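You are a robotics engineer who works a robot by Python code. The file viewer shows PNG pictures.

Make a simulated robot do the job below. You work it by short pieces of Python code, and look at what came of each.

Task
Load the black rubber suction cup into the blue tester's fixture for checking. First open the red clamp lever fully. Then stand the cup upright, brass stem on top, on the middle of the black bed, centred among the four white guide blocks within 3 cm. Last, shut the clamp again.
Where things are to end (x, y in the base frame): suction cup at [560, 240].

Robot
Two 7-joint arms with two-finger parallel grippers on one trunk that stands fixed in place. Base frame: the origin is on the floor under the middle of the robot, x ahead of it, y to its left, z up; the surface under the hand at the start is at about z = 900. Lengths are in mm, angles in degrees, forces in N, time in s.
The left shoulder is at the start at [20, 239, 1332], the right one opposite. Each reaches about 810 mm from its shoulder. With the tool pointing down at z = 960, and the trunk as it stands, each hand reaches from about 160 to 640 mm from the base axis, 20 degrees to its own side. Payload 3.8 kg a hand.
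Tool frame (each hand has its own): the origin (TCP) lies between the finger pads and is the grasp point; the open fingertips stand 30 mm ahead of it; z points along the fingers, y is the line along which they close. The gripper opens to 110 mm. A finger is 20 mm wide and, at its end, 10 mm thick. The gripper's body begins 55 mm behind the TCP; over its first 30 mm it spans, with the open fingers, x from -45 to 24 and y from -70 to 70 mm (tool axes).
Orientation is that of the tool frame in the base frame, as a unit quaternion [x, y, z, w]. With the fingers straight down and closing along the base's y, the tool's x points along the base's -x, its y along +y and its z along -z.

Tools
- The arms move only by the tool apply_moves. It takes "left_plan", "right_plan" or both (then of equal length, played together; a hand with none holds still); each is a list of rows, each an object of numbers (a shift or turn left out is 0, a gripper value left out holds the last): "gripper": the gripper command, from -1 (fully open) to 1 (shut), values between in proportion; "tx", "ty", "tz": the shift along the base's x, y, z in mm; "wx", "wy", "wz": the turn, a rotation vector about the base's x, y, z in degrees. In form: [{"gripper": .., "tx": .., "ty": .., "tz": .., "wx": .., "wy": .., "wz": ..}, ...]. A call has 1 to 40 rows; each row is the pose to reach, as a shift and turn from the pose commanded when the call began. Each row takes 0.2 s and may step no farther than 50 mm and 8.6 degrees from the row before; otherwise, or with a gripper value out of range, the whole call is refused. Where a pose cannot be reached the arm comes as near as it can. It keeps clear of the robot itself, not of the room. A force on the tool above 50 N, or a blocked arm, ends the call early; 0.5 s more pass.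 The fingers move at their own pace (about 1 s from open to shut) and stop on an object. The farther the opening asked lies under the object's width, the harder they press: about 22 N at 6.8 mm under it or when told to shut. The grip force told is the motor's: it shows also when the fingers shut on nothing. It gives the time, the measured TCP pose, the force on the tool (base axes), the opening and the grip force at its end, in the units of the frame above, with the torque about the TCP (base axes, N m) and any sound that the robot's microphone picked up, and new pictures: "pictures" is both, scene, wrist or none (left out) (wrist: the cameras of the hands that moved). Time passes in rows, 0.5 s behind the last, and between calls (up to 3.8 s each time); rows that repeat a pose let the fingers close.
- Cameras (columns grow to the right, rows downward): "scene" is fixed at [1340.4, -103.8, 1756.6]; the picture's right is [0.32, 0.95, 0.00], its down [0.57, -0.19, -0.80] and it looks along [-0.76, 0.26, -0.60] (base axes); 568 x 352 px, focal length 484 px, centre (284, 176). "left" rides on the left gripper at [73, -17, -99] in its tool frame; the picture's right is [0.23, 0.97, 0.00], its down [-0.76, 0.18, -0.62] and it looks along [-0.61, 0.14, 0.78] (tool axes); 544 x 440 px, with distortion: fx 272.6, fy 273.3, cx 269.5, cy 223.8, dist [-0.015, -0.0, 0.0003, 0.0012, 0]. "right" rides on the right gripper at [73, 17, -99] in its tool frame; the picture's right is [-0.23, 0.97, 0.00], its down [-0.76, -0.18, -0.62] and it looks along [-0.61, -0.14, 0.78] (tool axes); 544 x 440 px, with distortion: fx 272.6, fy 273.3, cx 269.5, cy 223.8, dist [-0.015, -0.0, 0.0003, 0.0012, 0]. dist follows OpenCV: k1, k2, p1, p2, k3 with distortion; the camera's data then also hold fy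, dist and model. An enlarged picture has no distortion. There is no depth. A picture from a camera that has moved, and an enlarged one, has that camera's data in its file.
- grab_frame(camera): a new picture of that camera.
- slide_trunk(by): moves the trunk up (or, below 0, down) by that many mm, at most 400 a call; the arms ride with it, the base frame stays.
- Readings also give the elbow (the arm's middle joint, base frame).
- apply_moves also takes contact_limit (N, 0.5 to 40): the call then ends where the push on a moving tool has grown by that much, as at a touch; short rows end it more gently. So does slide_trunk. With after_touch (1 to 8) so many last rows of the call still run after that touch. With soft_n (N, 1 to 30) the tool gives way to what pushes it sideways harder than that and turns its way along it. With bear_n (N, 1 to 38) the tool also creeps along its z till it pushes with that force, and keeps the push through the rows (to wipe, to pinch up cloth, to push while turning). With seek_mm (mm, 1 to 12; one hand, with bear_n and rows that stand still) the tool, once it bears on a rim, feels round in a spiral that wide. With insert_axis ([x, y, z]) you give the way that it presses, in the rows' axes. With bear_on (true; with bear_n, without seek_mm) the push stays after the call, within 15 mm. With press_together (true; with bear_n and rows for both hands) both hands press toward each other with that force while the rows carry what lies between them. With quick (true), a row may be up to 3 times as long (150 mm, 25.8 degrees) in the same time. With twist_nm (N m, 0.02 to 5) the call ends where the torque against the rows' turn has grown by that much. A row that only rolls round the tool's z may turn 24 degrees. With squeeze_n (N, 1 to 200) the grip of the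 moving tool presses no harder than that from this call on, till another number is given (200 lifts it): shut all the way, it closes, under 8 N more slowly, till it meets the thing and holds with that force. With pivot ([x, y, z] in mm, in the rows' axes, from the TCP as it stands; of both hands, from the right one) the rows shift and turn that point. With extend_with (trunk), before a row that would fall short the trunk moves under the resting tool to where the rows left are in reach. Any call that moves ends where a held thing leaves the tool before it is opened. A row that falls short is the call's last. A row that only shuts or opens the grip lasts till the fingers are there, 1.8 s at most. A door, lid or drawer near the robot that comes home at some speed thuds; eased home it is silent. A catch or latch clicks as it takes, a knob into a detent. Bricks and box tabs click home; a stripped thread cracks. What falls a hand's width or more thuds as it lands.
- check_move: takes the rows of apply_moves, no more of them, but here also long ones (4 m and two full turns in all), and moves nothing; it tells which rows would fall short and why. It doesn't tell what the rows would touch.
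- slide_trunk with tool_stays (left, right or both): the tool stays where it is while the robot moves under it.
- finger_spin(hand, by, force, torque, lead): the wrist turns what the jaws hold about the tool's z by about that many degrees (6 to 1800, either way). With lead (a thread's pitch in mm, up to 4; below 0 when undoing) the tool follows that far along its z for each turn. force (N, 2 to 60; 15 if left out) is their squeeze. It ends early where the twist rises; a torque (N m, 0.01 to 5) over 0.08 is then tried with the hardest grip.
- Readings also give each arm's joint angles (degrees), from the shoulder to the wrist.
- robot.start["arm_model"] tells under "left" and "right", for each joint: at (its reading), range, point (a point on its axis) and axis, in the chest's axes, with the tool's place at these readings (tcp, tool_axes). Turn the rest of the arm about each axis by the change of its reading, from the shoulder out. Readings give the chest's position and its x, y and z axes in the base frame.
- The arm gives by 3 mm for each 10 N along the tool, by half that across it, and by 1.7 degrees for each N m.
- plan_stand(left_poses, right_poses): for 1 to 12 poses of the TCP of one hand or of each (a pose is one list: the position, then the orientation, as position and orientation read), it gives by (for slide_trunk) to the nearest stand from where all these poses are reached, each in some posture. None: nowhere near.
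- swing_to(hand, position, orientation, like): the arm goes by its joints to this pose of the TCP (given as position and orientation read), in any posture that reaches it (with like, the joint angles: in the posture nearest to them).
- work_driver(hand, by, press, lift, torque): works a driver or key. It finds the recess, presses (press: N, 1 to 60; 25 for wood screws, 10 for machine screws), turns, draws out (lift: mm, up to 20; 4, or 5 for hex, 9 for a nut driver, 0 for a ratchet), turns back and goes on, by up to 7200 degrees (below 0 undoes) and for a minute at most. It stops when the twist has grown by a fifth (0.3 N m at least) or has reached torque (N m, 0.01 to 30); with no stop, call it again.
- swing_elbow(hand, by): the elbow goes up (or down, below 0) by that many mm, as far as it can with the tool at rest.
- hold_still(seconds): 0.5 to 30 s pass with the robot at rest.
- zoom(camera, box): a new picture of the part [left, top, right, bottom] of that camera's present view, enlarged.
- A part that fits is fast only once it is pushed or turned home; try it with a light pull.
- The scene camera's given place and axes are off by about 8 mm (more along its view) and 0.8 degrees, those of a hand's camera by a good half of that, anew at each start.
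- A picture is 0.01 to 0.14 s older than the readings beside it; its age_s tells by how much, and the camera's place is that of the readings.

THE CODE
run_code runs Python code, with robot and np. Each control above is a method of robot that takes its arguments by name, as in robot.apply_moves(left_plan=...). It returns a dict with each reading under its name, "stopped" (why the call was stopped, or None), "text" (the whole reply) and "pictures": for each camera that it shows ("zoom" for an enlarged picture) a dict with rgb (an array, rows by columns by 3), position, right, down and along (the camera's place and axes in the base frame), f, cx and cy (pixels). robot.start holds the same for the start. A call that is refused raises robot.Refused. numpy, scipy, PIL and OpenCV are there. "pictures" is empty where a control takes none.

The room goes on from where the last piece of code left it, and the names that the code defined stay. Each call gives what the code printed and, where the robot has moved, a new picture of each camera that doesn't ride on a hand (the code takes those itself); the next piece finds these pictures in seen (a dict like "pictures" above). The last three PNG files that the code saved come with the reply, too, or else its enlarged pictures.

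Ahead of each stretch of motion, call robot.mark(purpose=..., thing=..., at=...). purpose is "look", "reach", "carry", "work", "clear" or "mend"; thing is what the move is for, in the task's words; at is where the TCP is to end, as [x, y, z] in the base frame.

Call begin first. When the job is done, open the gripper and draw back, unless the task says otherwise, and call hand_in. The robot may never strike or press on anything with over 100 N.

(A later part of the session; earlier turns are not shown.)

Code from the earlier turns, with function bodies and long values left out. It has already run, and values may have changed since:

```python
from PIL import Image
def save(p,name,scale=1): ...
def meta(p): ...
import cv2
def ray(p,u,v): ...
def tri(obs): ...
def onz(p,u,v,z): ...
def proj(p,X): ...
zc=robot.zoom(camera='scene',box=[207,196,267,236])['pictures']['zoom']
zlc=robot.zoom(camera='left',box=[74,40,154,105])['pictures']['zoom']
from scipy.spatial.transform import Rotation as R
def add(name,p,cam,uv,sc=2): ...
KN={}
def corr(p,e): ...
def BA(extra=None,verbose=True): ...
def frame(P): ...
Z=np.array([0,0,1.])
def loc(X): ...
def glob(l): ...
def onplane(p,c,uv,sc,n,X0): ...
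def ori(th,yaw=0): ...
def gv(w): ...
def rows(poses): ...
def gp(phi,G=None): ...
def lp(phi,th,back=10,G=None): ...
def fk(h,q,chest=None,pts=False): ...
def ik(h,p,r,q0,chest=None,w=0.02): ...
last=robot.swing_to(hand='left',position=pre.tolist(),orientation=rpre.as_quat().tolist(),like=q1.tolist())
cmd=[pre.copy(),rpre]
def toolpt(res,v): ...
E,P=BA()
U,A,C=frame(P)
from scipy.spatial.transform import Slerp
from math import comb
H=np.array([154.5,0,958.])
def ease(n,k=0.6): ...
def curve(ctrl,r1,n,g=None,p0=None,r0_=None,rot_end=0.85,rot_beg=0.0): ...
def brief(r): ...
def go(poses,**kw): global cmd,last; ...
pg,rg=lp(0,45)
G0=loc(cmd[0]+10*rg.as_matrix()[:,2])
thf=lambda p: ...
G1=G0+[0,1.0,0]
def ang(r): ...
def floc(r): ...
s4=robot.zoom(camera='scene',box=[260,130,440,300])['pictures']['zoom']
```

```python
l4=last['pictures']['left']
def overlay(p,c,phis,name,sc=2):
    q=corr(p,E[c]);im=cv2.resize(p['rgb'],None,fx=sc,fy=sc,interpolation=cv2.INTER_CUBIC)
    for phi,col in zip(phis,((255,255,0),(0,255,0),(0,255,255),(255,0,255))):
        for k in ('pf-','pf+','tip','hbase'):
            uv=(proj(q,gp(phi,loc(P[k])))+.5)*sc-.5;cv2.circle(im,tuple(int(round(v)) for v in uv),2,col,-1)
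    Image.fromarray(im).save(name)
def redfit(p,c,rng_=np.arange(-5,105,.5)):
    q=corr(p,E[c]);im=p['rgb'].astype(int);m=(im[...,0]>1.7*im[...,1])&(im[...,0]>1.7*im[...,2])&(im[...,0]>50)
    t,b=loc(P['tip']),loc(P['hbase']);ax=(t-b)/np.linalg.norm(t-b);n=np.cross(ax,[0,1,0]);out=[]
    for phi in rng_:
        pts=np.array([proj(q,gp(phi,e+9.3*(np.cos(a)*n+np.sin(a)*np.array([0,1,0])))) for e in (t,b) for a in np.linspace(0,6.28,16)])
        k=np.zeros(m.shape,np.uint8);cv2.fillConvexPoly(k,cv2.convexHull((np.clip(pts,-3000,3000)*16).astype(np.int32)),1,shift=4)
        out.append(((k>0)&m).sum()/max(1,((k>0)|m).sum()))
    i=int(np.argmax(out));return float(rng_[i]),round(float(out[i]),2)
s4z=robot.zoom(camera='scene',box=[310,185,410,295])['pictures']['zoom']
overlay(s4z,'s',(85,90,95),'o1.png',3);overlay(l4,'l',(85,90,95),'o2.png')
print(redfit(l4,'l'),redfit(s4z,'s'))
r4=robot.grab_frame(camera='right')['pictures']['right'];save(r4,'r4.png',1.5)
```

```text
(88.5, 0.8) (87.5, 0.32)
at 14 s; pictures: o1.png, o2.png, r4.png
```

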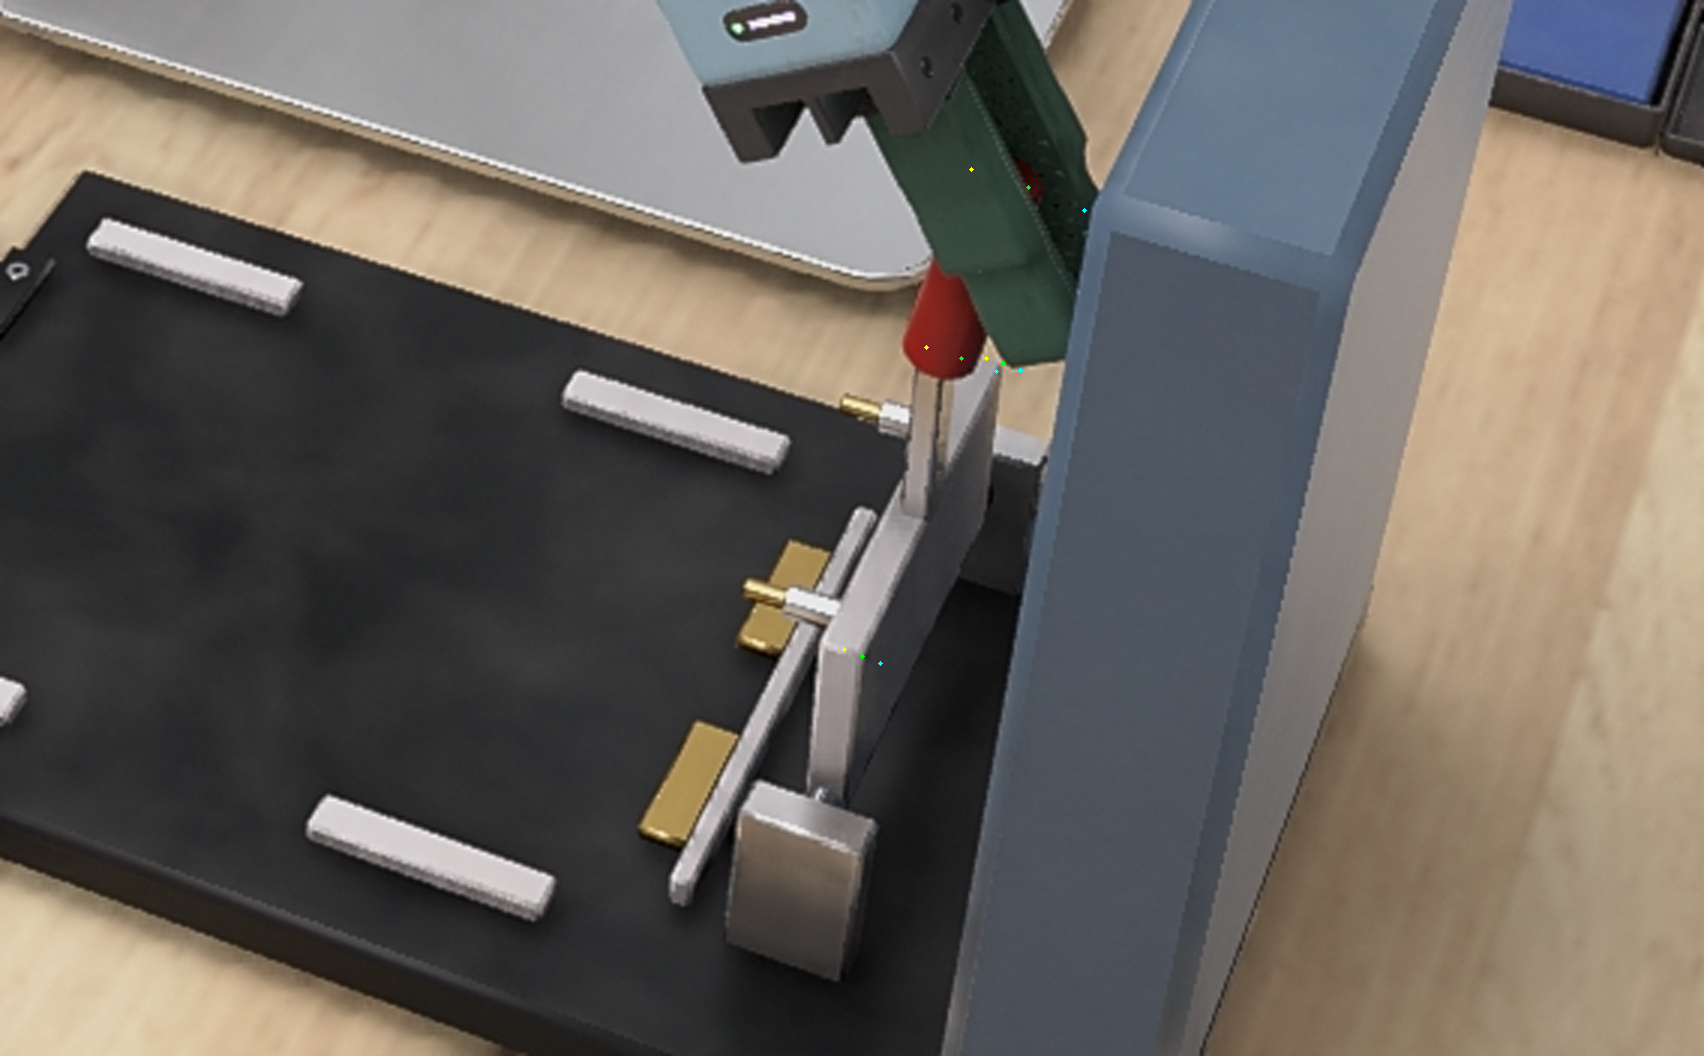

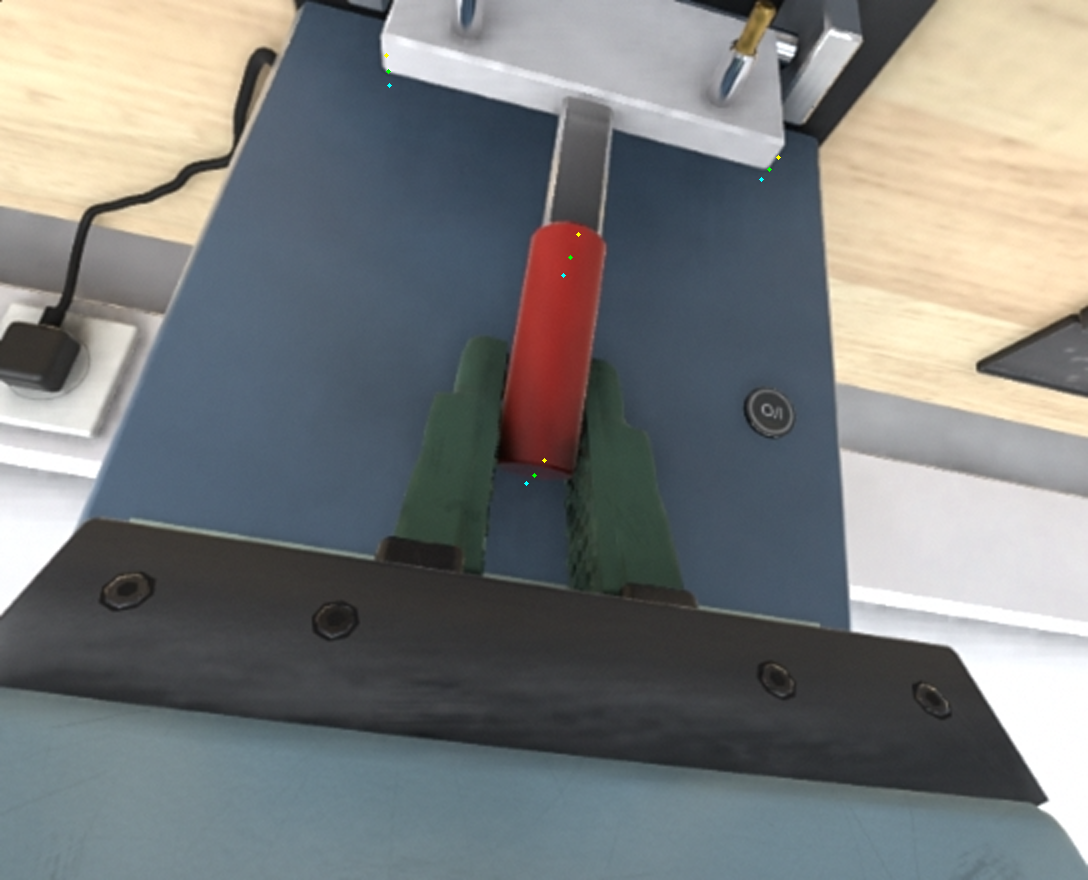

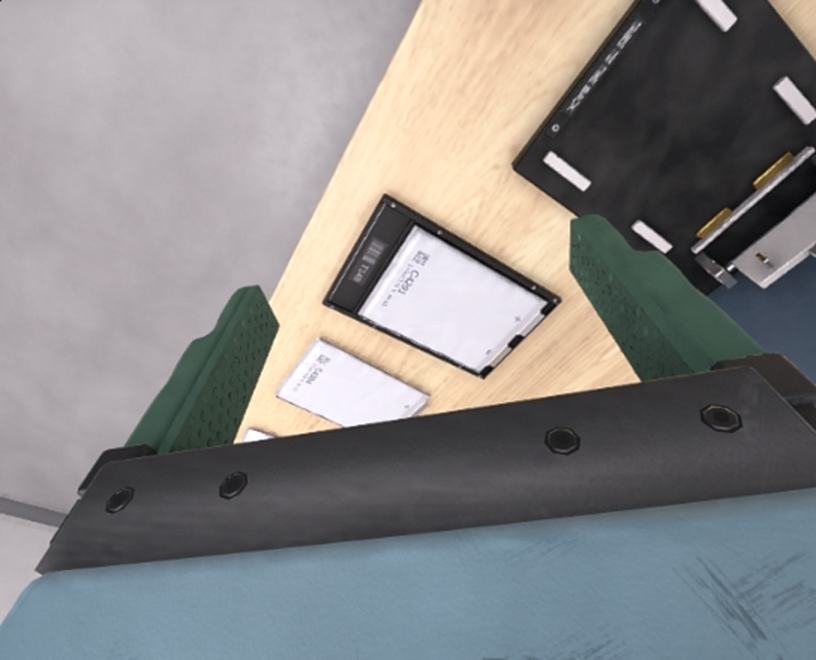

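```python
p0_=cmd[0].copy()
go([(p0_+U*d-Z*0.1*d,cmd[1],None) for d in (1.5,3,4.5,6)],contact_limit=8,pictures='wrist')
print(ang(last),floc(last))
s5z=robot.zoom(camera='scene',box=[310,185,410,295])['pictures']['zoom']
print(redfit(last['pictures']['left'],'l'),redfit(s5z,'s'))
overlay(s5z,'s',(85,90,95),'o1.png',2)
```

```text
t 15.7 stopped stopped in row 4 (left hand): the force on the tool changed by as much as was asked; the commanded pose now lies on the row's line, as far along as the tool got pos [675.9, 349.6, 1098.9] loc [ 163.8    1.  1098.9] F [-6.0, -1.9, -1.4] T [0.06, 0.01, 0.02] gap 18.2 17.4 [75.7, 25.7, -70.6, 47.6, 42.6, -77.5, 67.6]
  > left joints allow a turn about the tool's z of: [240.0, -110.0]
  > stopped in row 4 (left hand): the force on the tool changed by as much as was asked; the commanded pose now lies on the row's line, as far along as the tool got
(np.float64(91.62548896370618), np.float64(133.19966960360577)) [-5.6  2.9 -1.4]
(88.5, 0.79) (87.5, 0.32)
at 16 s; pictures: scene, o1.png
```

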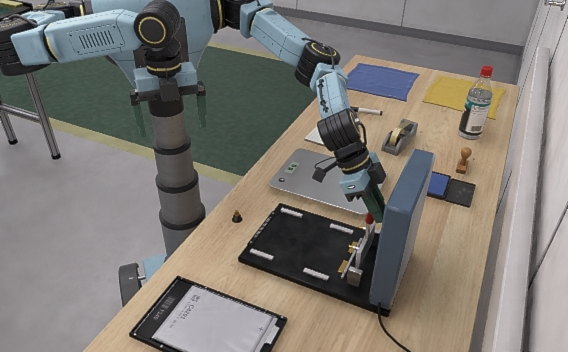

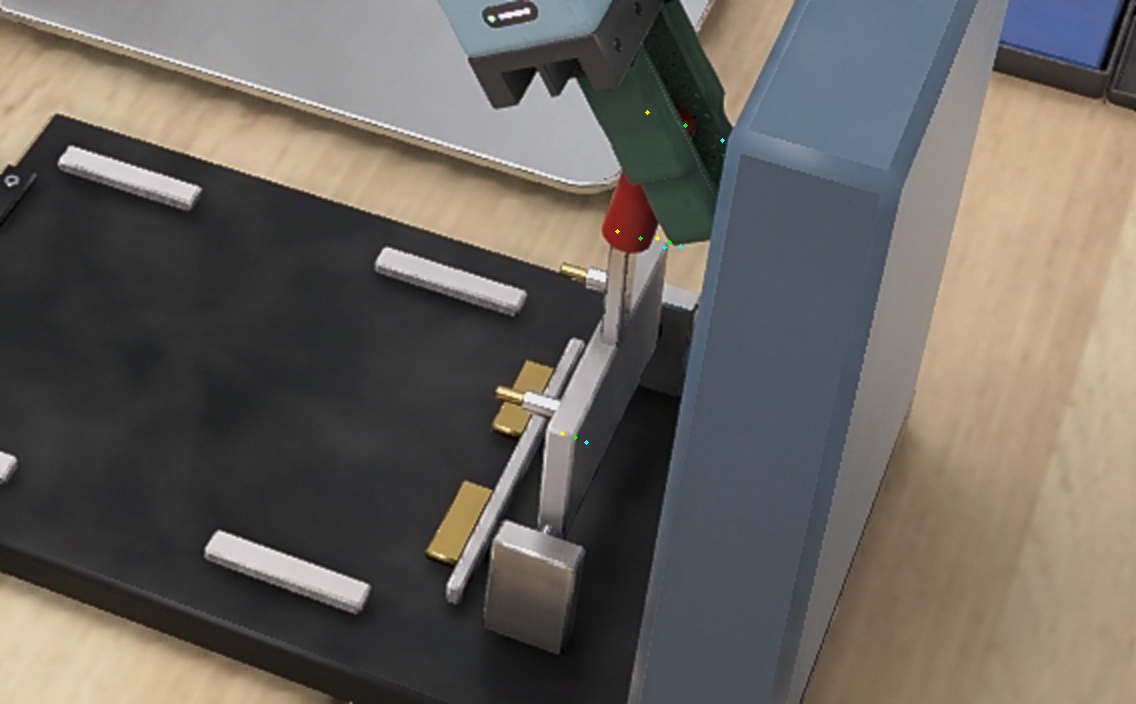

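```python
open_pose=(cmd[0].copy(),cmd[1])
cup=P['cuptop'].copy()
for z in (916,918,920,922,924,926):
    pts=np.array([onplane(zlc,'l',uv,2,Z,Z*z) for uv in ((418,436),(481,427),(538,485),(535,552),(474,561))])
    c=(pts[0]+pts[3]+pts[1]+pts[4])/4
    ps=np.array([onplane(zc,'s',uv,2,Z,Z*z) for uv in ((523,287),(526,314),(570,329),(609,311),(604,279))]);c2=(ps[0]+ps[3]+ps[1]+ps[4])/4
    print(z,c,np.degrees(np.arctan2(*(pts-c)[:,1::-1].T)),np.linalg.norm(pts-c,axis=1),c2,np.degrees(np.arctan2(*(ps-c2)[:,1::-1].T)))
n=np.array(zc['position'])-cup;n[2]=0;n/=np.linalg.norm(n)
print('nut top/bot',onplane(zc,'s',(570,329),2,n,cup+6.8*n),onplane(zc,'s',(571,360),2,n,cup+6.8*n))
print('bellows',onplane(zc,'s',(570,402),2,n,cup+10.7*n),'base',onplane(zc,'s',(572,479),2,n,cup+14.6*n))
```

```text
916 [407.3 102.8 916. ] [-129.8  169.   110.4   50.   -10.6] [7.3 7.3 7.3 7.3 7.3] [394.5 109.5 916. ] [-129.1  -75.4   -9.6   47.1  109.3]
918 [406.7 103.8 918. ] [-129.8  169.   110.4   50.   -10.6] [7.3 7.3 7.3 7.2 7.3] [396.8 109.  918. ] [-129.1  -75.4   -9.6   47.1  109.3]
920 [406.1 104.8 920. ] [-129.8  169.   110.4   50.   -10.6] [7.3 7.3 7.2 7.2 7.3] [399.  108.5 920. ] [-129.1  -75.4   -9.6   47.1  109.3]
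922 [405.5 105.8 922. ] [-129.8  169.   110.4   50.   -10.6] [7.2 7.2 7.2 7.2 7.2] [401.3 108.  922. ] [-129.1  -75.4   -9.6   47.1  109.3]
924 [404.9 106.8 924. ] [-129.8  169.   110.4   50.   -10.6] [7.2 7.2 7.2 7.1 7.2] [403.6 107.5 924. ] [-129.1  -75.4   -9.6   47.1  109.3]
926 [404.3 107.8 926. ] [-129.8  169.   110.4   50.   -10.6] [7.2 7.2 7.1 7.1 7.2] [405.8 107.  926. ] [-129.1  -75.4   -9.6   47.1  109.3]
nut top/bot [411.3 106.2 924.6] [411.3 106.  918.5]
bellows [415.  104.7 913.7] base [418.7 103.4 901.8]
at 16 s; pictures: none, as the robot has not moved
```

```python
rc=ori(0,5);hov=np.array([404.6,107.2,990.])
zt_=cmd[1].as_matrix()[:,2]
path=curve([cmd[0]-70*U+15*Z,hov+[0,0,90],hov],rc,13,gv(38),rot_beg=0.15,rot_end=0.9)
print(robot.check_move(left_plan=rows(path))['text'])
robot.mark(purpose='clear',thing='red clamp lever',at=cmd[0].tolist())
go([(cmd[0],cmd[1],gv(38))])
robot.mark(purpose='reach',thing='black rubber suction cup',at=[404.6,107.2,948.5])
go(path,pictures='wrist');print(last['left_orientation'],rc.as_quat().round(3).tolist())
l5=last['pictures']['left'];save(l5,'l5.png',2)
uv=proj(corr(l5,E['l']),cup-[0,0,15]);print(uv)
zl5=robot.zoom(camera='left',box=[int(uv[0]-55),int(uv[1]-45),int(uv[0]+55),int(uv[1]+45)])['pictures']['zoom'];save(zl5,'zl5.png',2)
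zs5=robot.zoom(camera='scene',box=[190,160,290,235])['pictures']['zoom'];save(zs5,'zs5.png',2)
print(redfit(robot.zoom(camera='scene',box=[310,185,410,295])['pictures']['zoom'],'s'))
```

```text
every row is in reach
t 17.1 stopped None pos [676.0, 349.7, 1099.2] loc [ 163.9    1.  1099.2] F [-0.6, -0.9, 0.4] T [-0.03, -0.01, 0.01] gap 37.7 0.1 [75.6, 25.9, -70.6, 48.1, 42.5, -77.7, 67.8]
  > left joints allow a turn about the tool's z of: [240.0, -110.0]
t 20.2 stopped None pos [405.7, 108.2, 990.3] loc [-198.    21.4  990.3] F [-0.1, -0.1, -0.3] T [0.01, -0.01, 0.0] gap 37.7 0.1 [52.8, 28.8, -69.7, 102.6, 58.7, -96.8, 116.1]
  > left joints allow a turn about the tool's z of: [300.0, -70.0]
[-0.423, 0.906, 0.0, 0.0] [-0.423, 0.906, 0.0, 0.0]
[272.8 152.1]
(87.5, 0.87)
at 20 s; pictures: scene, l5.png, zl5.png, zs5.png
```

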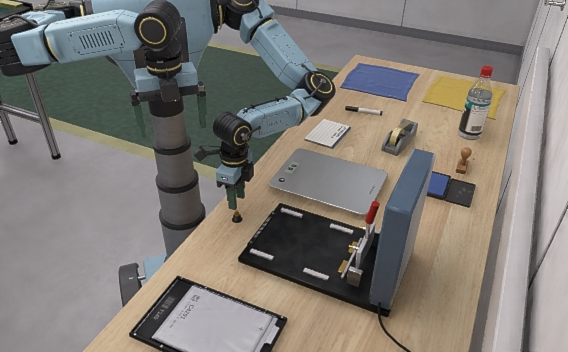

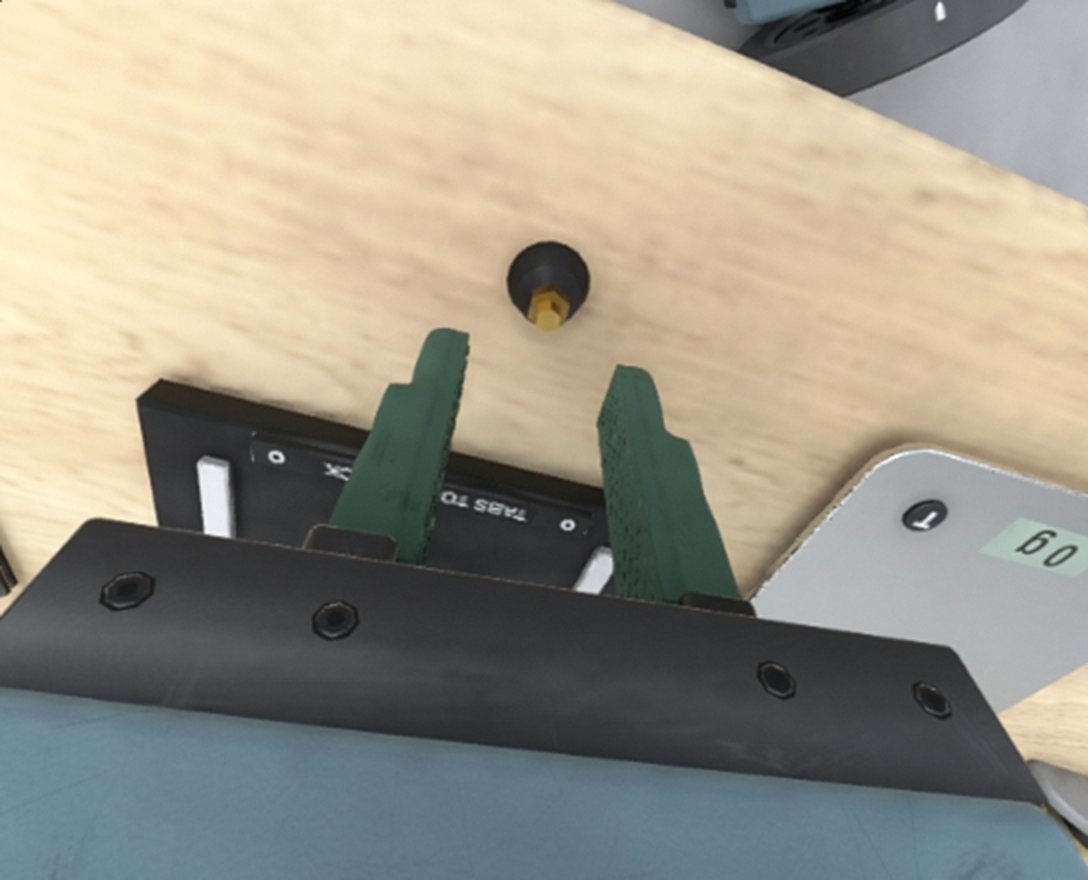

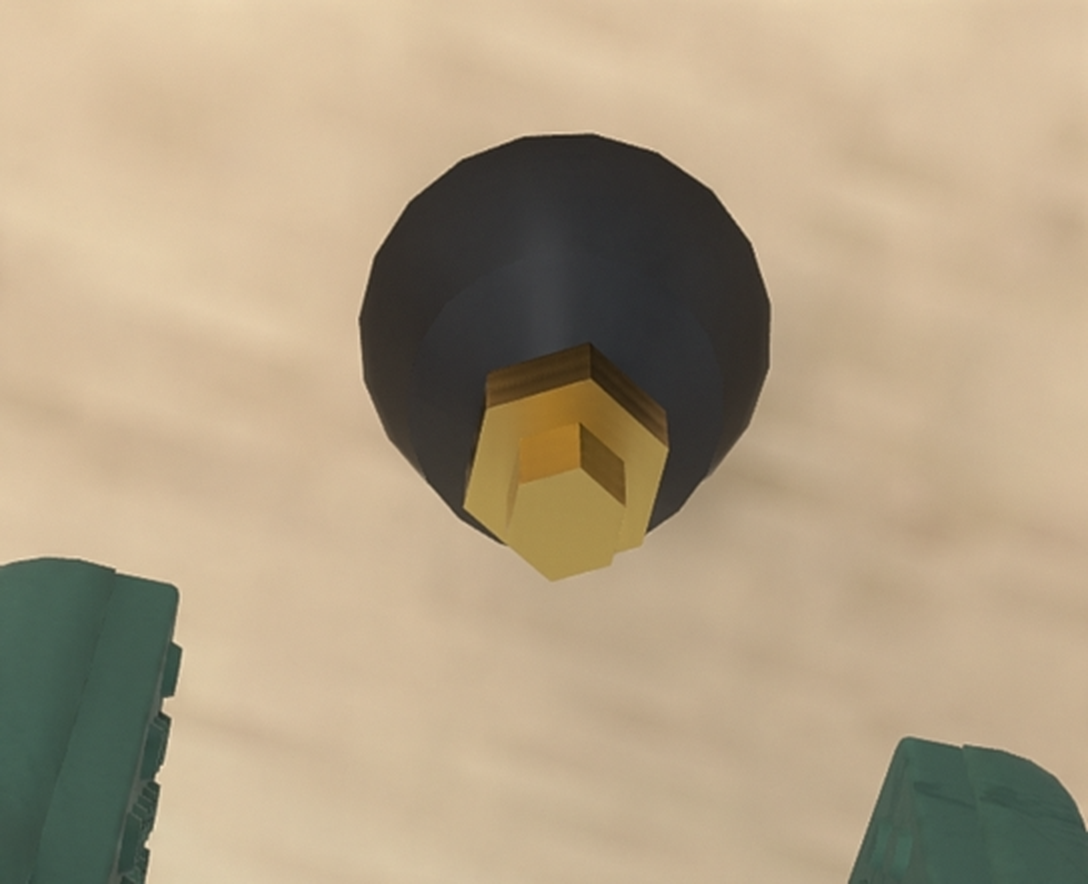

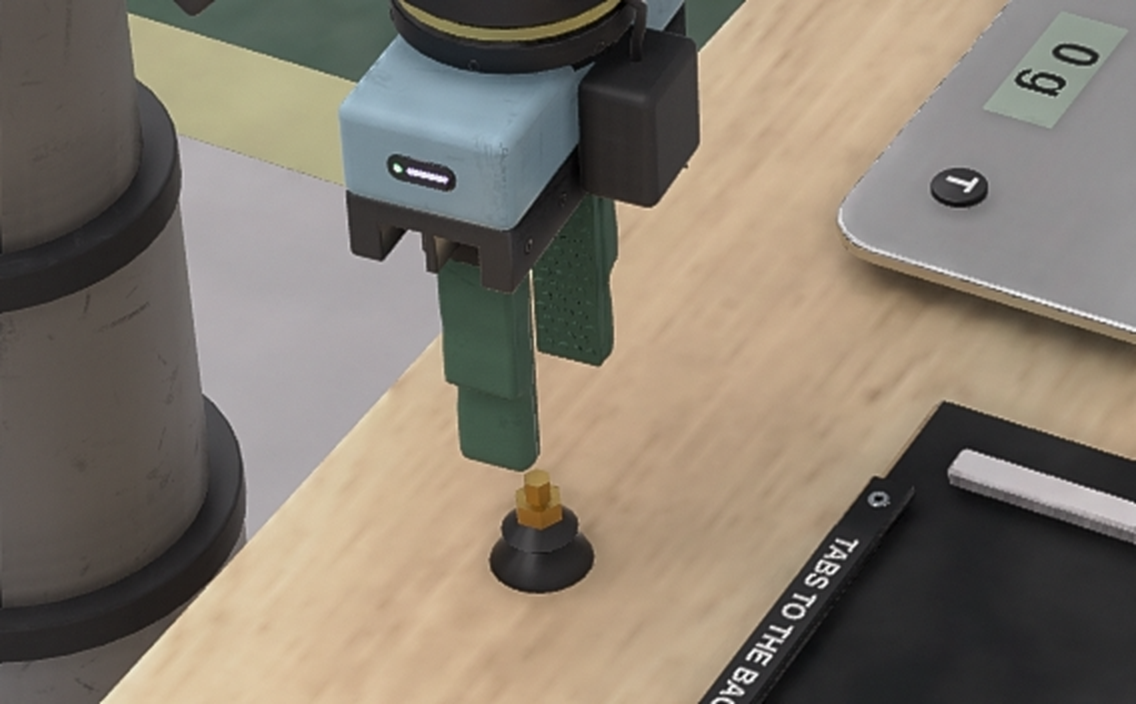

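```python
add('cuptop',zl5,'l',(566,524));add('cupbase',zl5,'l',(565,322));add('cuptop',zs5,'s',(537,478))
gap=last['left_finger_gap']
for nm,v,uv in (('F3',[0,-gap/2-9,30],(492,466)),('F4',[0,gap/2,30],(568,358))):
    KN[nm]=toolpt(last,v);print(2*proj(corr(zs5,E['s']),KN[nm]),uv);add(nm,zs5,'s',uv)
add('bed-f',l5,'l',(137,401));add('g-f_beg',l5,'l',(213,463))
E,P=BA()
for k in ('cuptop','cupbase','tip','bed-f'):print(k,P[k])
for v in ([10,-gap/2,30],[10,gap/2,30]): print(2*proj(corr(zl5,E['l']),toolpt(last,v)))
for nm in ('F3','F4'):print(2*proj(corr(zs5,E['s']),KN[nm]))
print(frame(P))
```

```text
[492.7 462.6] (492, 466)
[565.3 360.7] (568, 358)
cost 38.17793798970362 212
s [3.61, 1.5, -9.76, 0.14, 0.79, -0.21]
l [-1.01, -0.17, -1.24, -0.03, -0.83, 0.12]
r [-0.75, 2.15, -0.18, 0.07, 0.22, -0.21]
cuptop [404.6 106.6 932.7]
cupbase [404.3 106.4 902.2]
tip [565.2 236.2 971.1]
bed-f [557.9  69.1 922.6]
[254.  542.6]
[934.1 684.2]
[494.1 463.5]
[566.8 361.6]
(array([0.7, 0.7, 0. ]), array([-0.7,  0.7,  0. ]), array([561.1, 232.4,   0. ]))
at 20 s; pictures: none, as the robot has not moved
```

```python
for nm,v,uv in (('F5',[9.5,-gap/2-1.2,30],(180,586)),('F6',[9.5,gap/2+1.2,30],(903,736))):
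    KN[nm]=toolpt(last,v);add(nm,zl5,'l',uv)
E,P=BA()
for k in ('cuptop','cupbase','tip','bed-f','bed+f','axle+','axle-'):print(k,P[k],loc(P[k]))
for nm in ('F5','F6'):print(2*proj(corr(zl5,E['l']),KN[nm]))
for nm in ('F3','F4'):print(2*proj(corr(zs5,E['s']),KN[nm]))
print(frame(P))
```

```text
cost 40.255388264964736 216
s [3.17, 2.27, -10.78, 0.17, 0.8, -0.14]
l [2.08, -1.78, -1.3, 0.09, -1.0, 0.11]
r [-0.85, 0.79, -0.89, 0.19, 0.14, -0.25]
cuptop [402.1 107.  930.2] [-201.4   23.1  930.2]
cupbase [401.7 106.7 899.7] [-201.8   23.1  899.7]
tip [563.4 236.9 968.6] [  4.6   0.9 968.6]
bed-f [556.1  68.9 920.3] [-119.4 -112.8  920.3]
bed+f [394.4 229.7 918.5] [-120.1  115.3  918.5]
axle+ [625.1 386.2 955.9] [153.7  62.8 955.9]
axle- [711.9 297.5 957.7] [152.4 -61.3 957.7]
[180.5 583.3]
[903.7 731.6]
[494.8 462.9]
[567.3 361. ]
(array([0.7, 0.7, 0. ]), array([-0.7,  0.7,  0. ]), array([559.3, 233. ,   0. ]))
at 20 s; pictures: none, as the robot has not moved
```

```python
cmd[0]=np.array(last['left_position'],float)
pc=np.array([402.3,107.0,947.0])
robot.mark(purpose='reach',thing='black rubber suction cup',at=pc.tolist())
go(curve([pc],rc,4,gv(30))+[(pc,rc,1)],squeeze_n=12,pictures='wrist')
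zl6=robot.zoom(camera='left',box=[205,115,345,230])['pictures']['zoom'];save(zl6,'zl6.png',2)
zs6=robot.zoom(camera='scene',box=[197,180,277,235])['pictures']['zoom'];save(zs6,'zs6.png',2)
```

```text
t 22.7 stopped None pos [402.8, 106.8, 946.0] loc [-201.    22.4  946. ] F [-0.3, 0.6, 0.1] T [-0.01, -0.03, 0.02] gap 13.4 10.9 [49.1, 28.0, -71.7, 98.6, 54.6, -91.9, 114.2]
  > left joints allow a turn about the tool's z of: [300.0, -90.0]
at 23 s; pictures: scene, zl6.png, zs6.png
```

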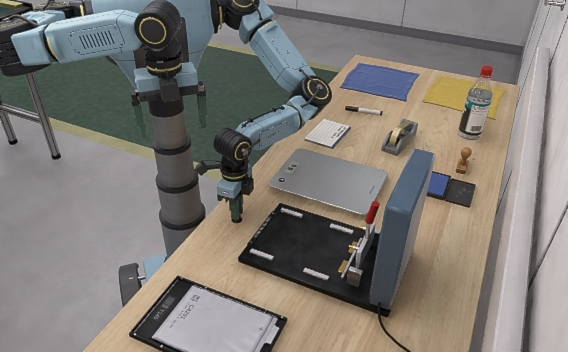

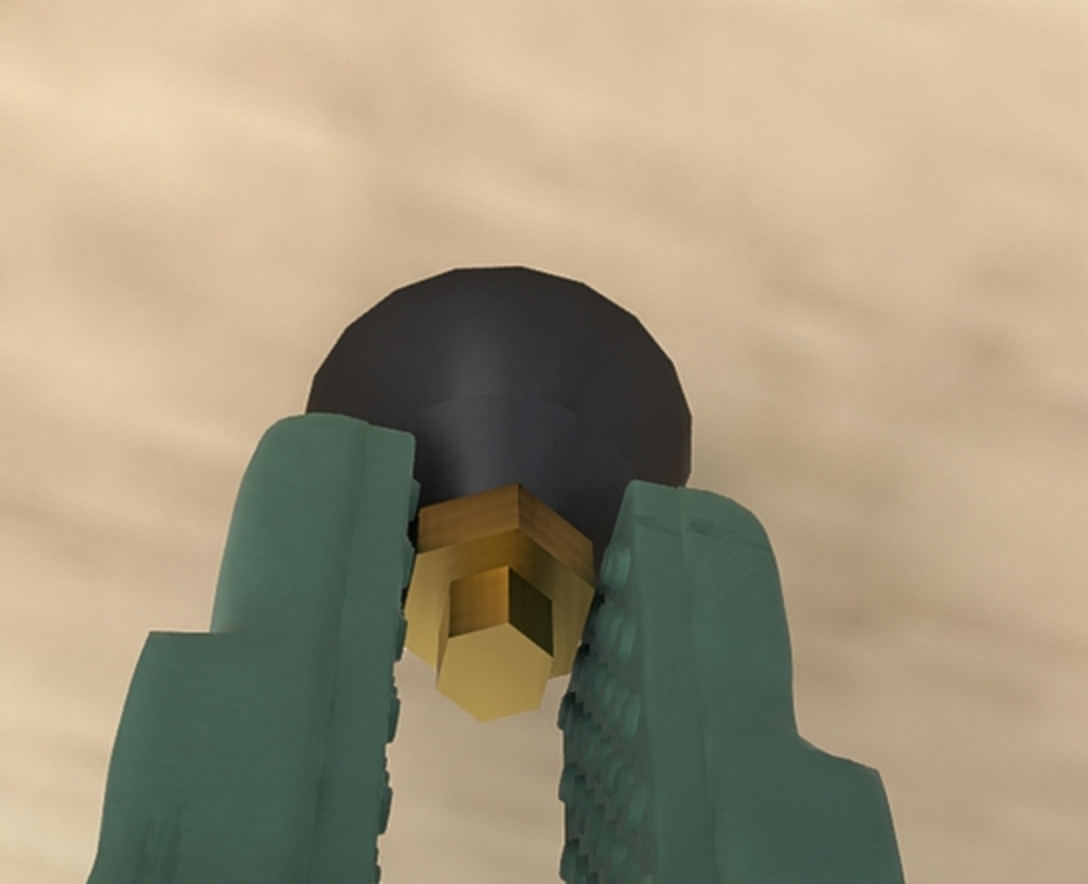

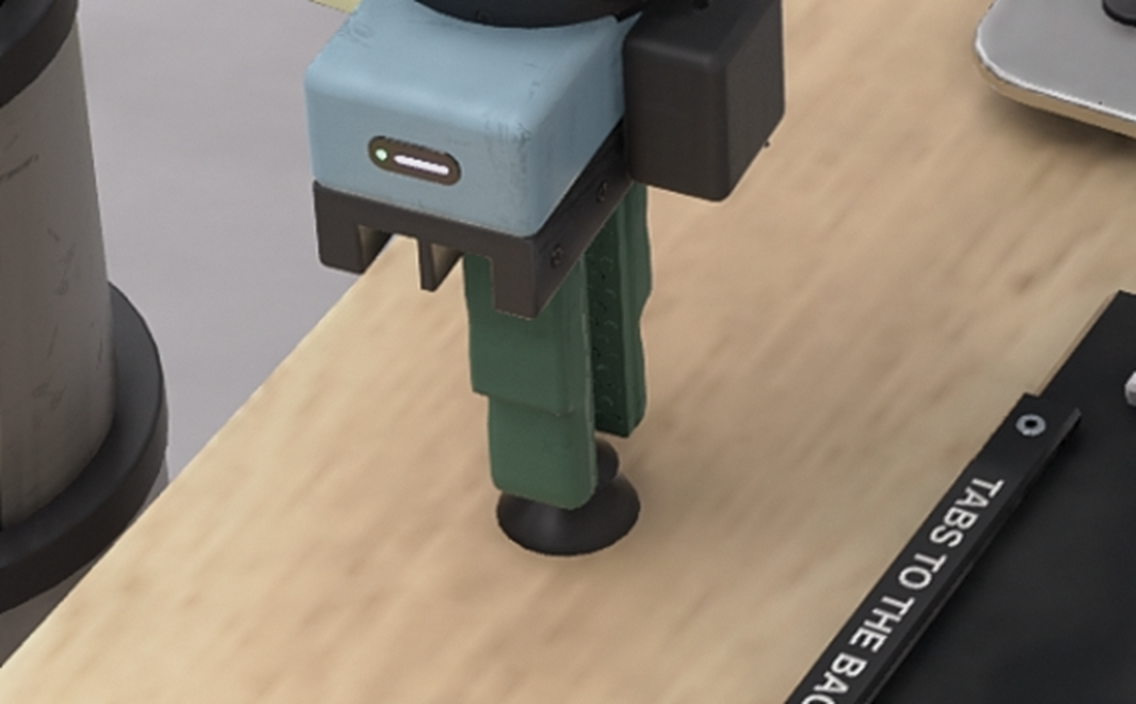

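```python
cmd[0]=np.array(last['left_position'],float)
pp=np.array([560.,236.5,946+19.6])
path=curve([cmd[0]+[0,0,85],pp+[0,0,70],pp+[0,0,7]],rc,12)
for p in path: print(loc(p[0]))
robot.mark(purpose='carry',thing='black rubber suction cup',at=pp.tolist())
go(path)
if not last['stopped'] and last['left_finger_gap']>10:
    p0_=cmd[0].copy()
    go([(p0_-Z*d,rc,None) for d in np.arange(1.5,12.1,1.5)],contact_limit=2.5)
zl7=robot.zoom(camera='left',box=[205,115,345,230])['pictures']['zoom'];save(zl7,'zl7.png',2)
zs7=robot.zoom(camera='scene',box=[235,195,385,295])['pictures']['zoom'];save(zs7,'zs7.png',2)
```

```text
[-199.7   22.3  957.4]
[-193.1   21.7  972.9]
[-178.9   20.3  988.3]
[-158.1   18.3 1000.7]
[-133.3   15.9 1009.3]
[-106.3   13.3 1014.2]
[ -79.    10.7 1015.4]
[ -52.8    8.2 1013. ]
[ -29.4    6.  1006.8]
[-11.    4.2 996.8]
[ -0.5   3.2 983.8]
[  1.9   3.  972.6]
t 25.5 stopped None pos [559.8, 236.6, 974.1] loc [  1.8   3.2 974.1] F [0.3, -0.4, -0.5] T [0.03, 0.01, -0.01] gap 13.3 10.6 [61.0, 26.4, -65.2, 60.2, 62.5, -86.3, 79.1]
  > left joints allow a turn about the tool's z of: [250.0, -140.0]
t 27.0 stopped stopped in row 5 (left hand): the force on the tool changed by as much as was asked; the commanded pose now lies on the row's line, as far along as the tool got pos [559.4, 237.4, 968.0] loc [  2.1   4.  968. ] F [0.1, 0.4, -0.2] T [-0.01, 0.0, -0.01] gap 13.3 10.4 [60.6, 26.2, -65.2, 59.8, 62.2, -85.7, 79.0]
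  > left joints allow a turn about the tool's z of: [250.0, -100.0]
  > stopped in row 5 (left hand): the force on the tool changed by as much as was asked; the commanded pose now lies on the row's line, as far along as the tool got
at 27 s; pictures: scene, zl7.png, zs7.png
```

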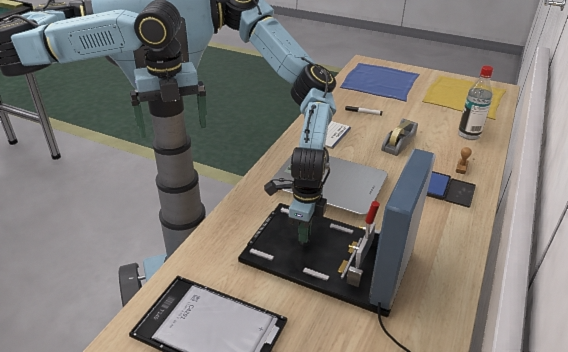

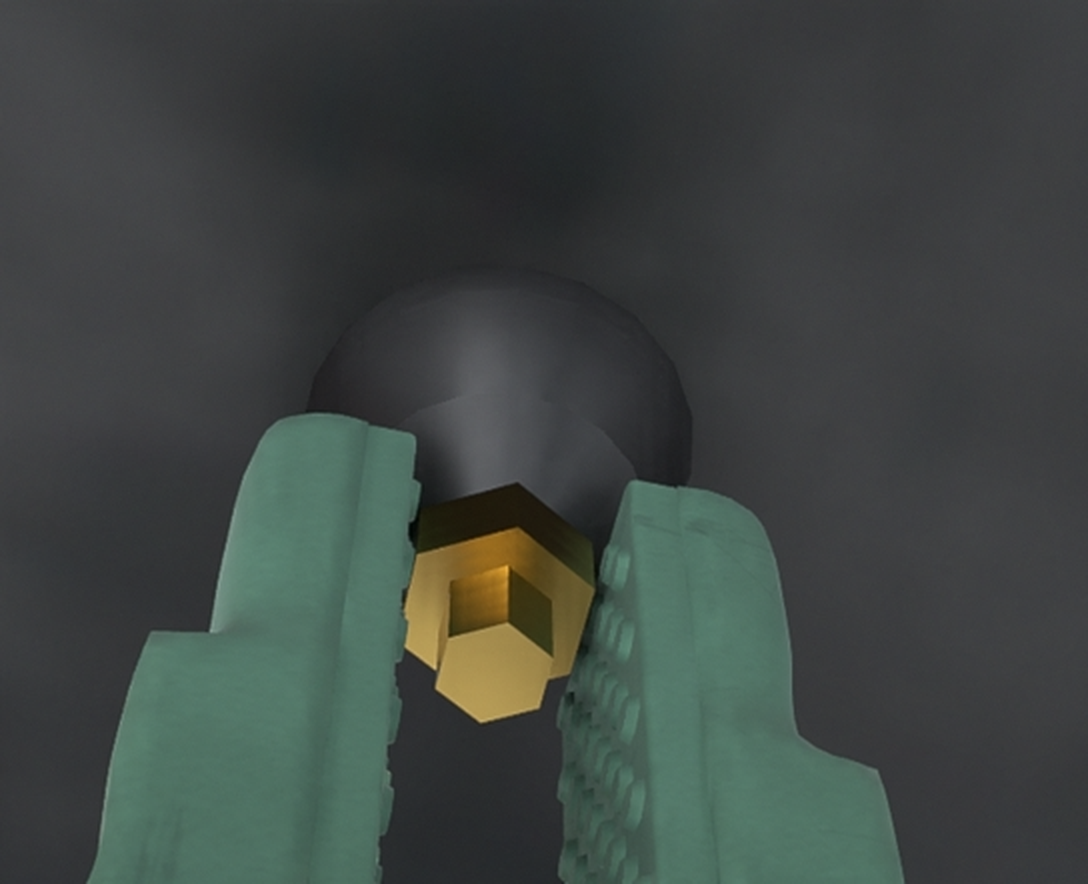

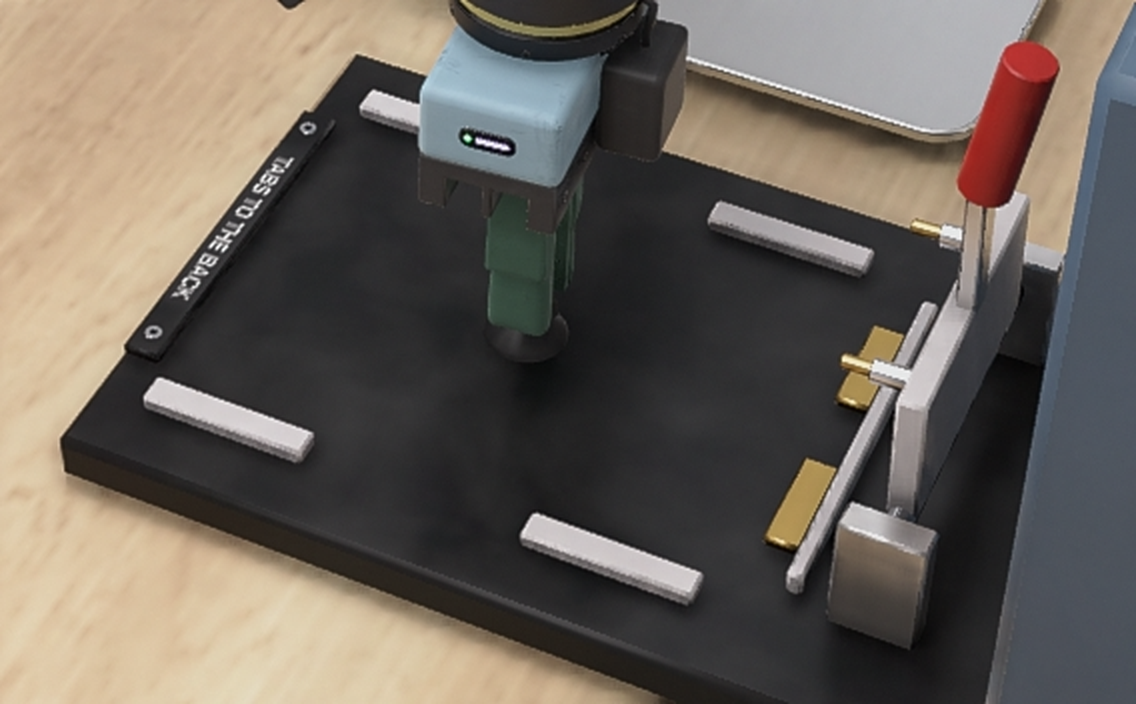

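```python
G2=np.array([24,2.2,967.2])
pl,rl=lp(88,thf(88),G=G2)
path=curve([cmd[0]+[0,0,110],pl-75*U+25*Z,pl],rl,11,gv(38),rot_beg=0.15,rot_end=0.85)
for p in path: print(loc(p[0]),loc(p[0]+p[1].apply([0,0,30])))
print(robot.check_move(left_plan=rows(path))['text'])
robot.mark(purpose='clear',thing='black rubber suction cup',at=cmd[0].tolist())
go([(cmd[0],cmd[1],gv(38))])
robot.mark(purpose='reach',thing='red clamp lever',at=pl.tolist())
go(path,pictures='wrist');print(loc(pl))
save(last['pictures']['left'],'l8.png',2)
zs8=robot.zoom(camera='scene',box=[235,170,410,295])['pictures']['zoom'];save(zs8,'zs8.png',2)
```

```text
[  2.4   4.  980. ] [  2.4   4.  950. ]
[  4.1   4.  997.7] [  4.1   4.  967.7]
[   8.7    3.9 1019.6] [ 10.3   4.  989.6]
[  17.7    3.7 1043.4] [  21.9    3.8 1013.7]
[  32.5    3.4 1066.5] [  39.5    3.6 1037.4]
[  53.1    3.1 1085.6] [  62.8    3.3 1057.2]
[  77.5    2.7 1098.1] [  89.8    2.9 1070.7]
[ 102.4    2.5 1103.5] [ 117.     2.5 1077.3]
[ 124.7    2.3 1103.4] [ 140.8    2.3 1078.1]
[ 142.2    2.2 1100.5] [ 158.3    2.2 1075.2]
[ 153.8    2.2 1097.2] [ 169.9    2.2 1071.9]
every row is in reach
t 27.6 stopped None pos [559.4, 237.4, 967.9] loc [  2.1   4.  967.9] F [0.7, 0.4, -0.2] T [-0.01, -0.01, 0.0] gap 38.1 0.0 [60.6, 26.2, -65.2, 59.9, 62.2, -85.7, 79.0]
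  > left joints allow a turn about the tool's z of: [250.0, -100.0]
t 30.2 stopped None pos [668.5, 340.9, 1096.0] loc [ 152.4    0.1 1096. ] F [0.8, -0.2, -0.8] T [0.0, -0.04, 0.0] gap 38.1 0.0 [75.0, 27.3, -71.8, 52.6, 42.5, -78.8, 70.9]
  > left joints allow a turn about the tool's z of: [250.0, -110.0]
[ 153.8    2.2 1097.2]
at 30 s; pictures: scene, l8.png, zs8.png
```

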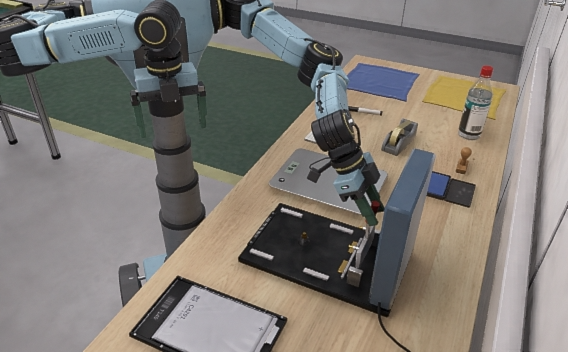

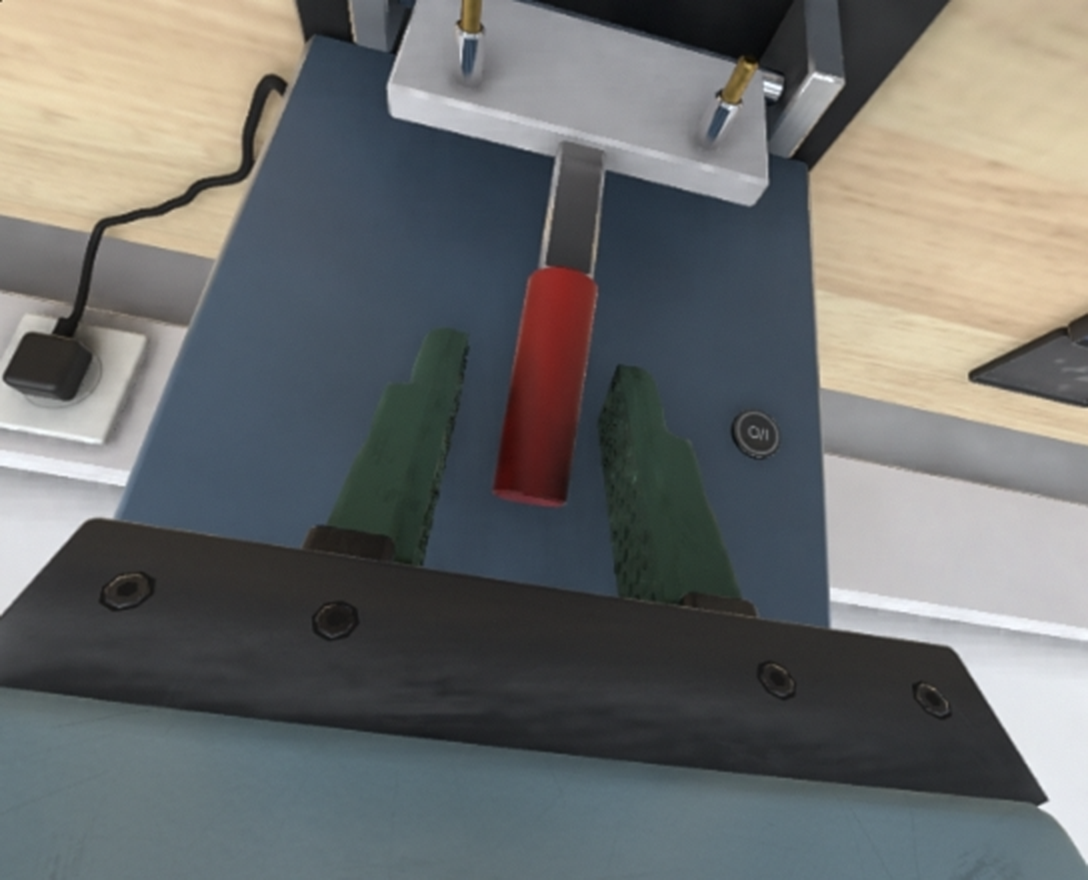

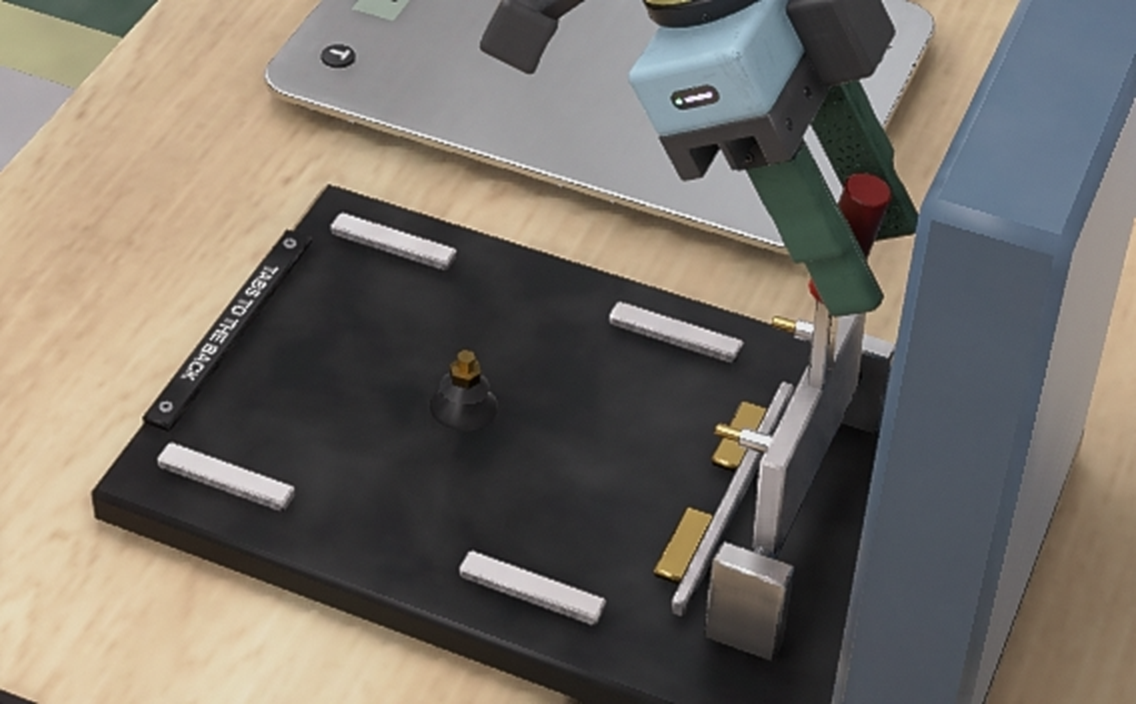

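```python
cmd[0]=np.array(last['left_position'],float)
G2=np.array([24.5,1.7,966.8])
robot.mark(purpose='work',thing='red clamp lever',at=lp(0,45,G=G2)[0].tolist())
go([(*lp(88,thf(88),G=G2),None),(*lp(88,thf(88),G=G2),1)],squeeze_n=18)
print(floc(last))
if not last['stopped'] and 15<last['left_finger_gap']<21:
    go([(*lp(p,thf(p),G=G2),None) for p in 88-76*ease(15,0.7)],pictures='wrist')
    print(ang(last),floc(last),redfit(last['pictures']['left'],'l'))
    if not last['stopped'] and np.linalg.norm(floc(last))<18 and last['left_finger_gap']>15:
        go([(*lp(p,thf(p),G=G2),None) for p in np.arange(10.5,-5,-1.25)],contact_limit=12,pictures='wrist')
        print(ang(last),floc(last))
    save(last['pictures']['left'],'l9.png',2)
zs9=robot.zoom(camera='scene',box=[295,215,400,295])['pictures']['zoom'];save(zs9,'zs9.png',2)
```

```text
t 31.5 stopped None pos [668.5, 343.9, 1097.7] loc [ 154.5    2.2 1097.7] F [2.0, -1.8, 0.1] T [0.02, 0.04, 0.06] gap 17.9 18.1 [74.9, 27.8, -71.7, 53.3, 42.5, -78.9, 70.8]
  > left joints allow a turn about the tool's z of: [250.0, -110.0]
[ 0.1 -2.7  0.1]
t 35.0 stopped None pos [574.0, 248.9, 1005.1] loc [  20.5    1.9 1005.1] F [-4.6, -5.5, 3.9] T [0.29, -0.05, 0.23] gap 17.9 17.7 [61.7, 29.6, -80.7, 82.2, 23.2, -88.9, 100.8]
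  > left joints allow a turn about the tool's z of: [300.0, -130.0]
(np.float64(12.771709060633949), np.float64(133.1783880975115)) [-7.1 -0.6  3.9] (16.0, 0.18)
t 37.8 stopped None pos [568.7, 245.4, 967.0] loc [ 14.3   3.1 967. ] F [-3.2, -7.8, 3.3] T [0.23, -0.03, 0.18] gap 17.9 18.5 [58.9, 27.3, -83.8, 78.5, 18.9, -85.9, 104.9]
  > left joints allow a turn about the tool's z of: [300.0, -120.0]
  > heard: click
(np.float64(-3.7792228589354373), np.float64(133.05827094808373)) [-7.8 -3.3  3.3]
at 38 s; pictures: scene, l9.png, zs9.png
```

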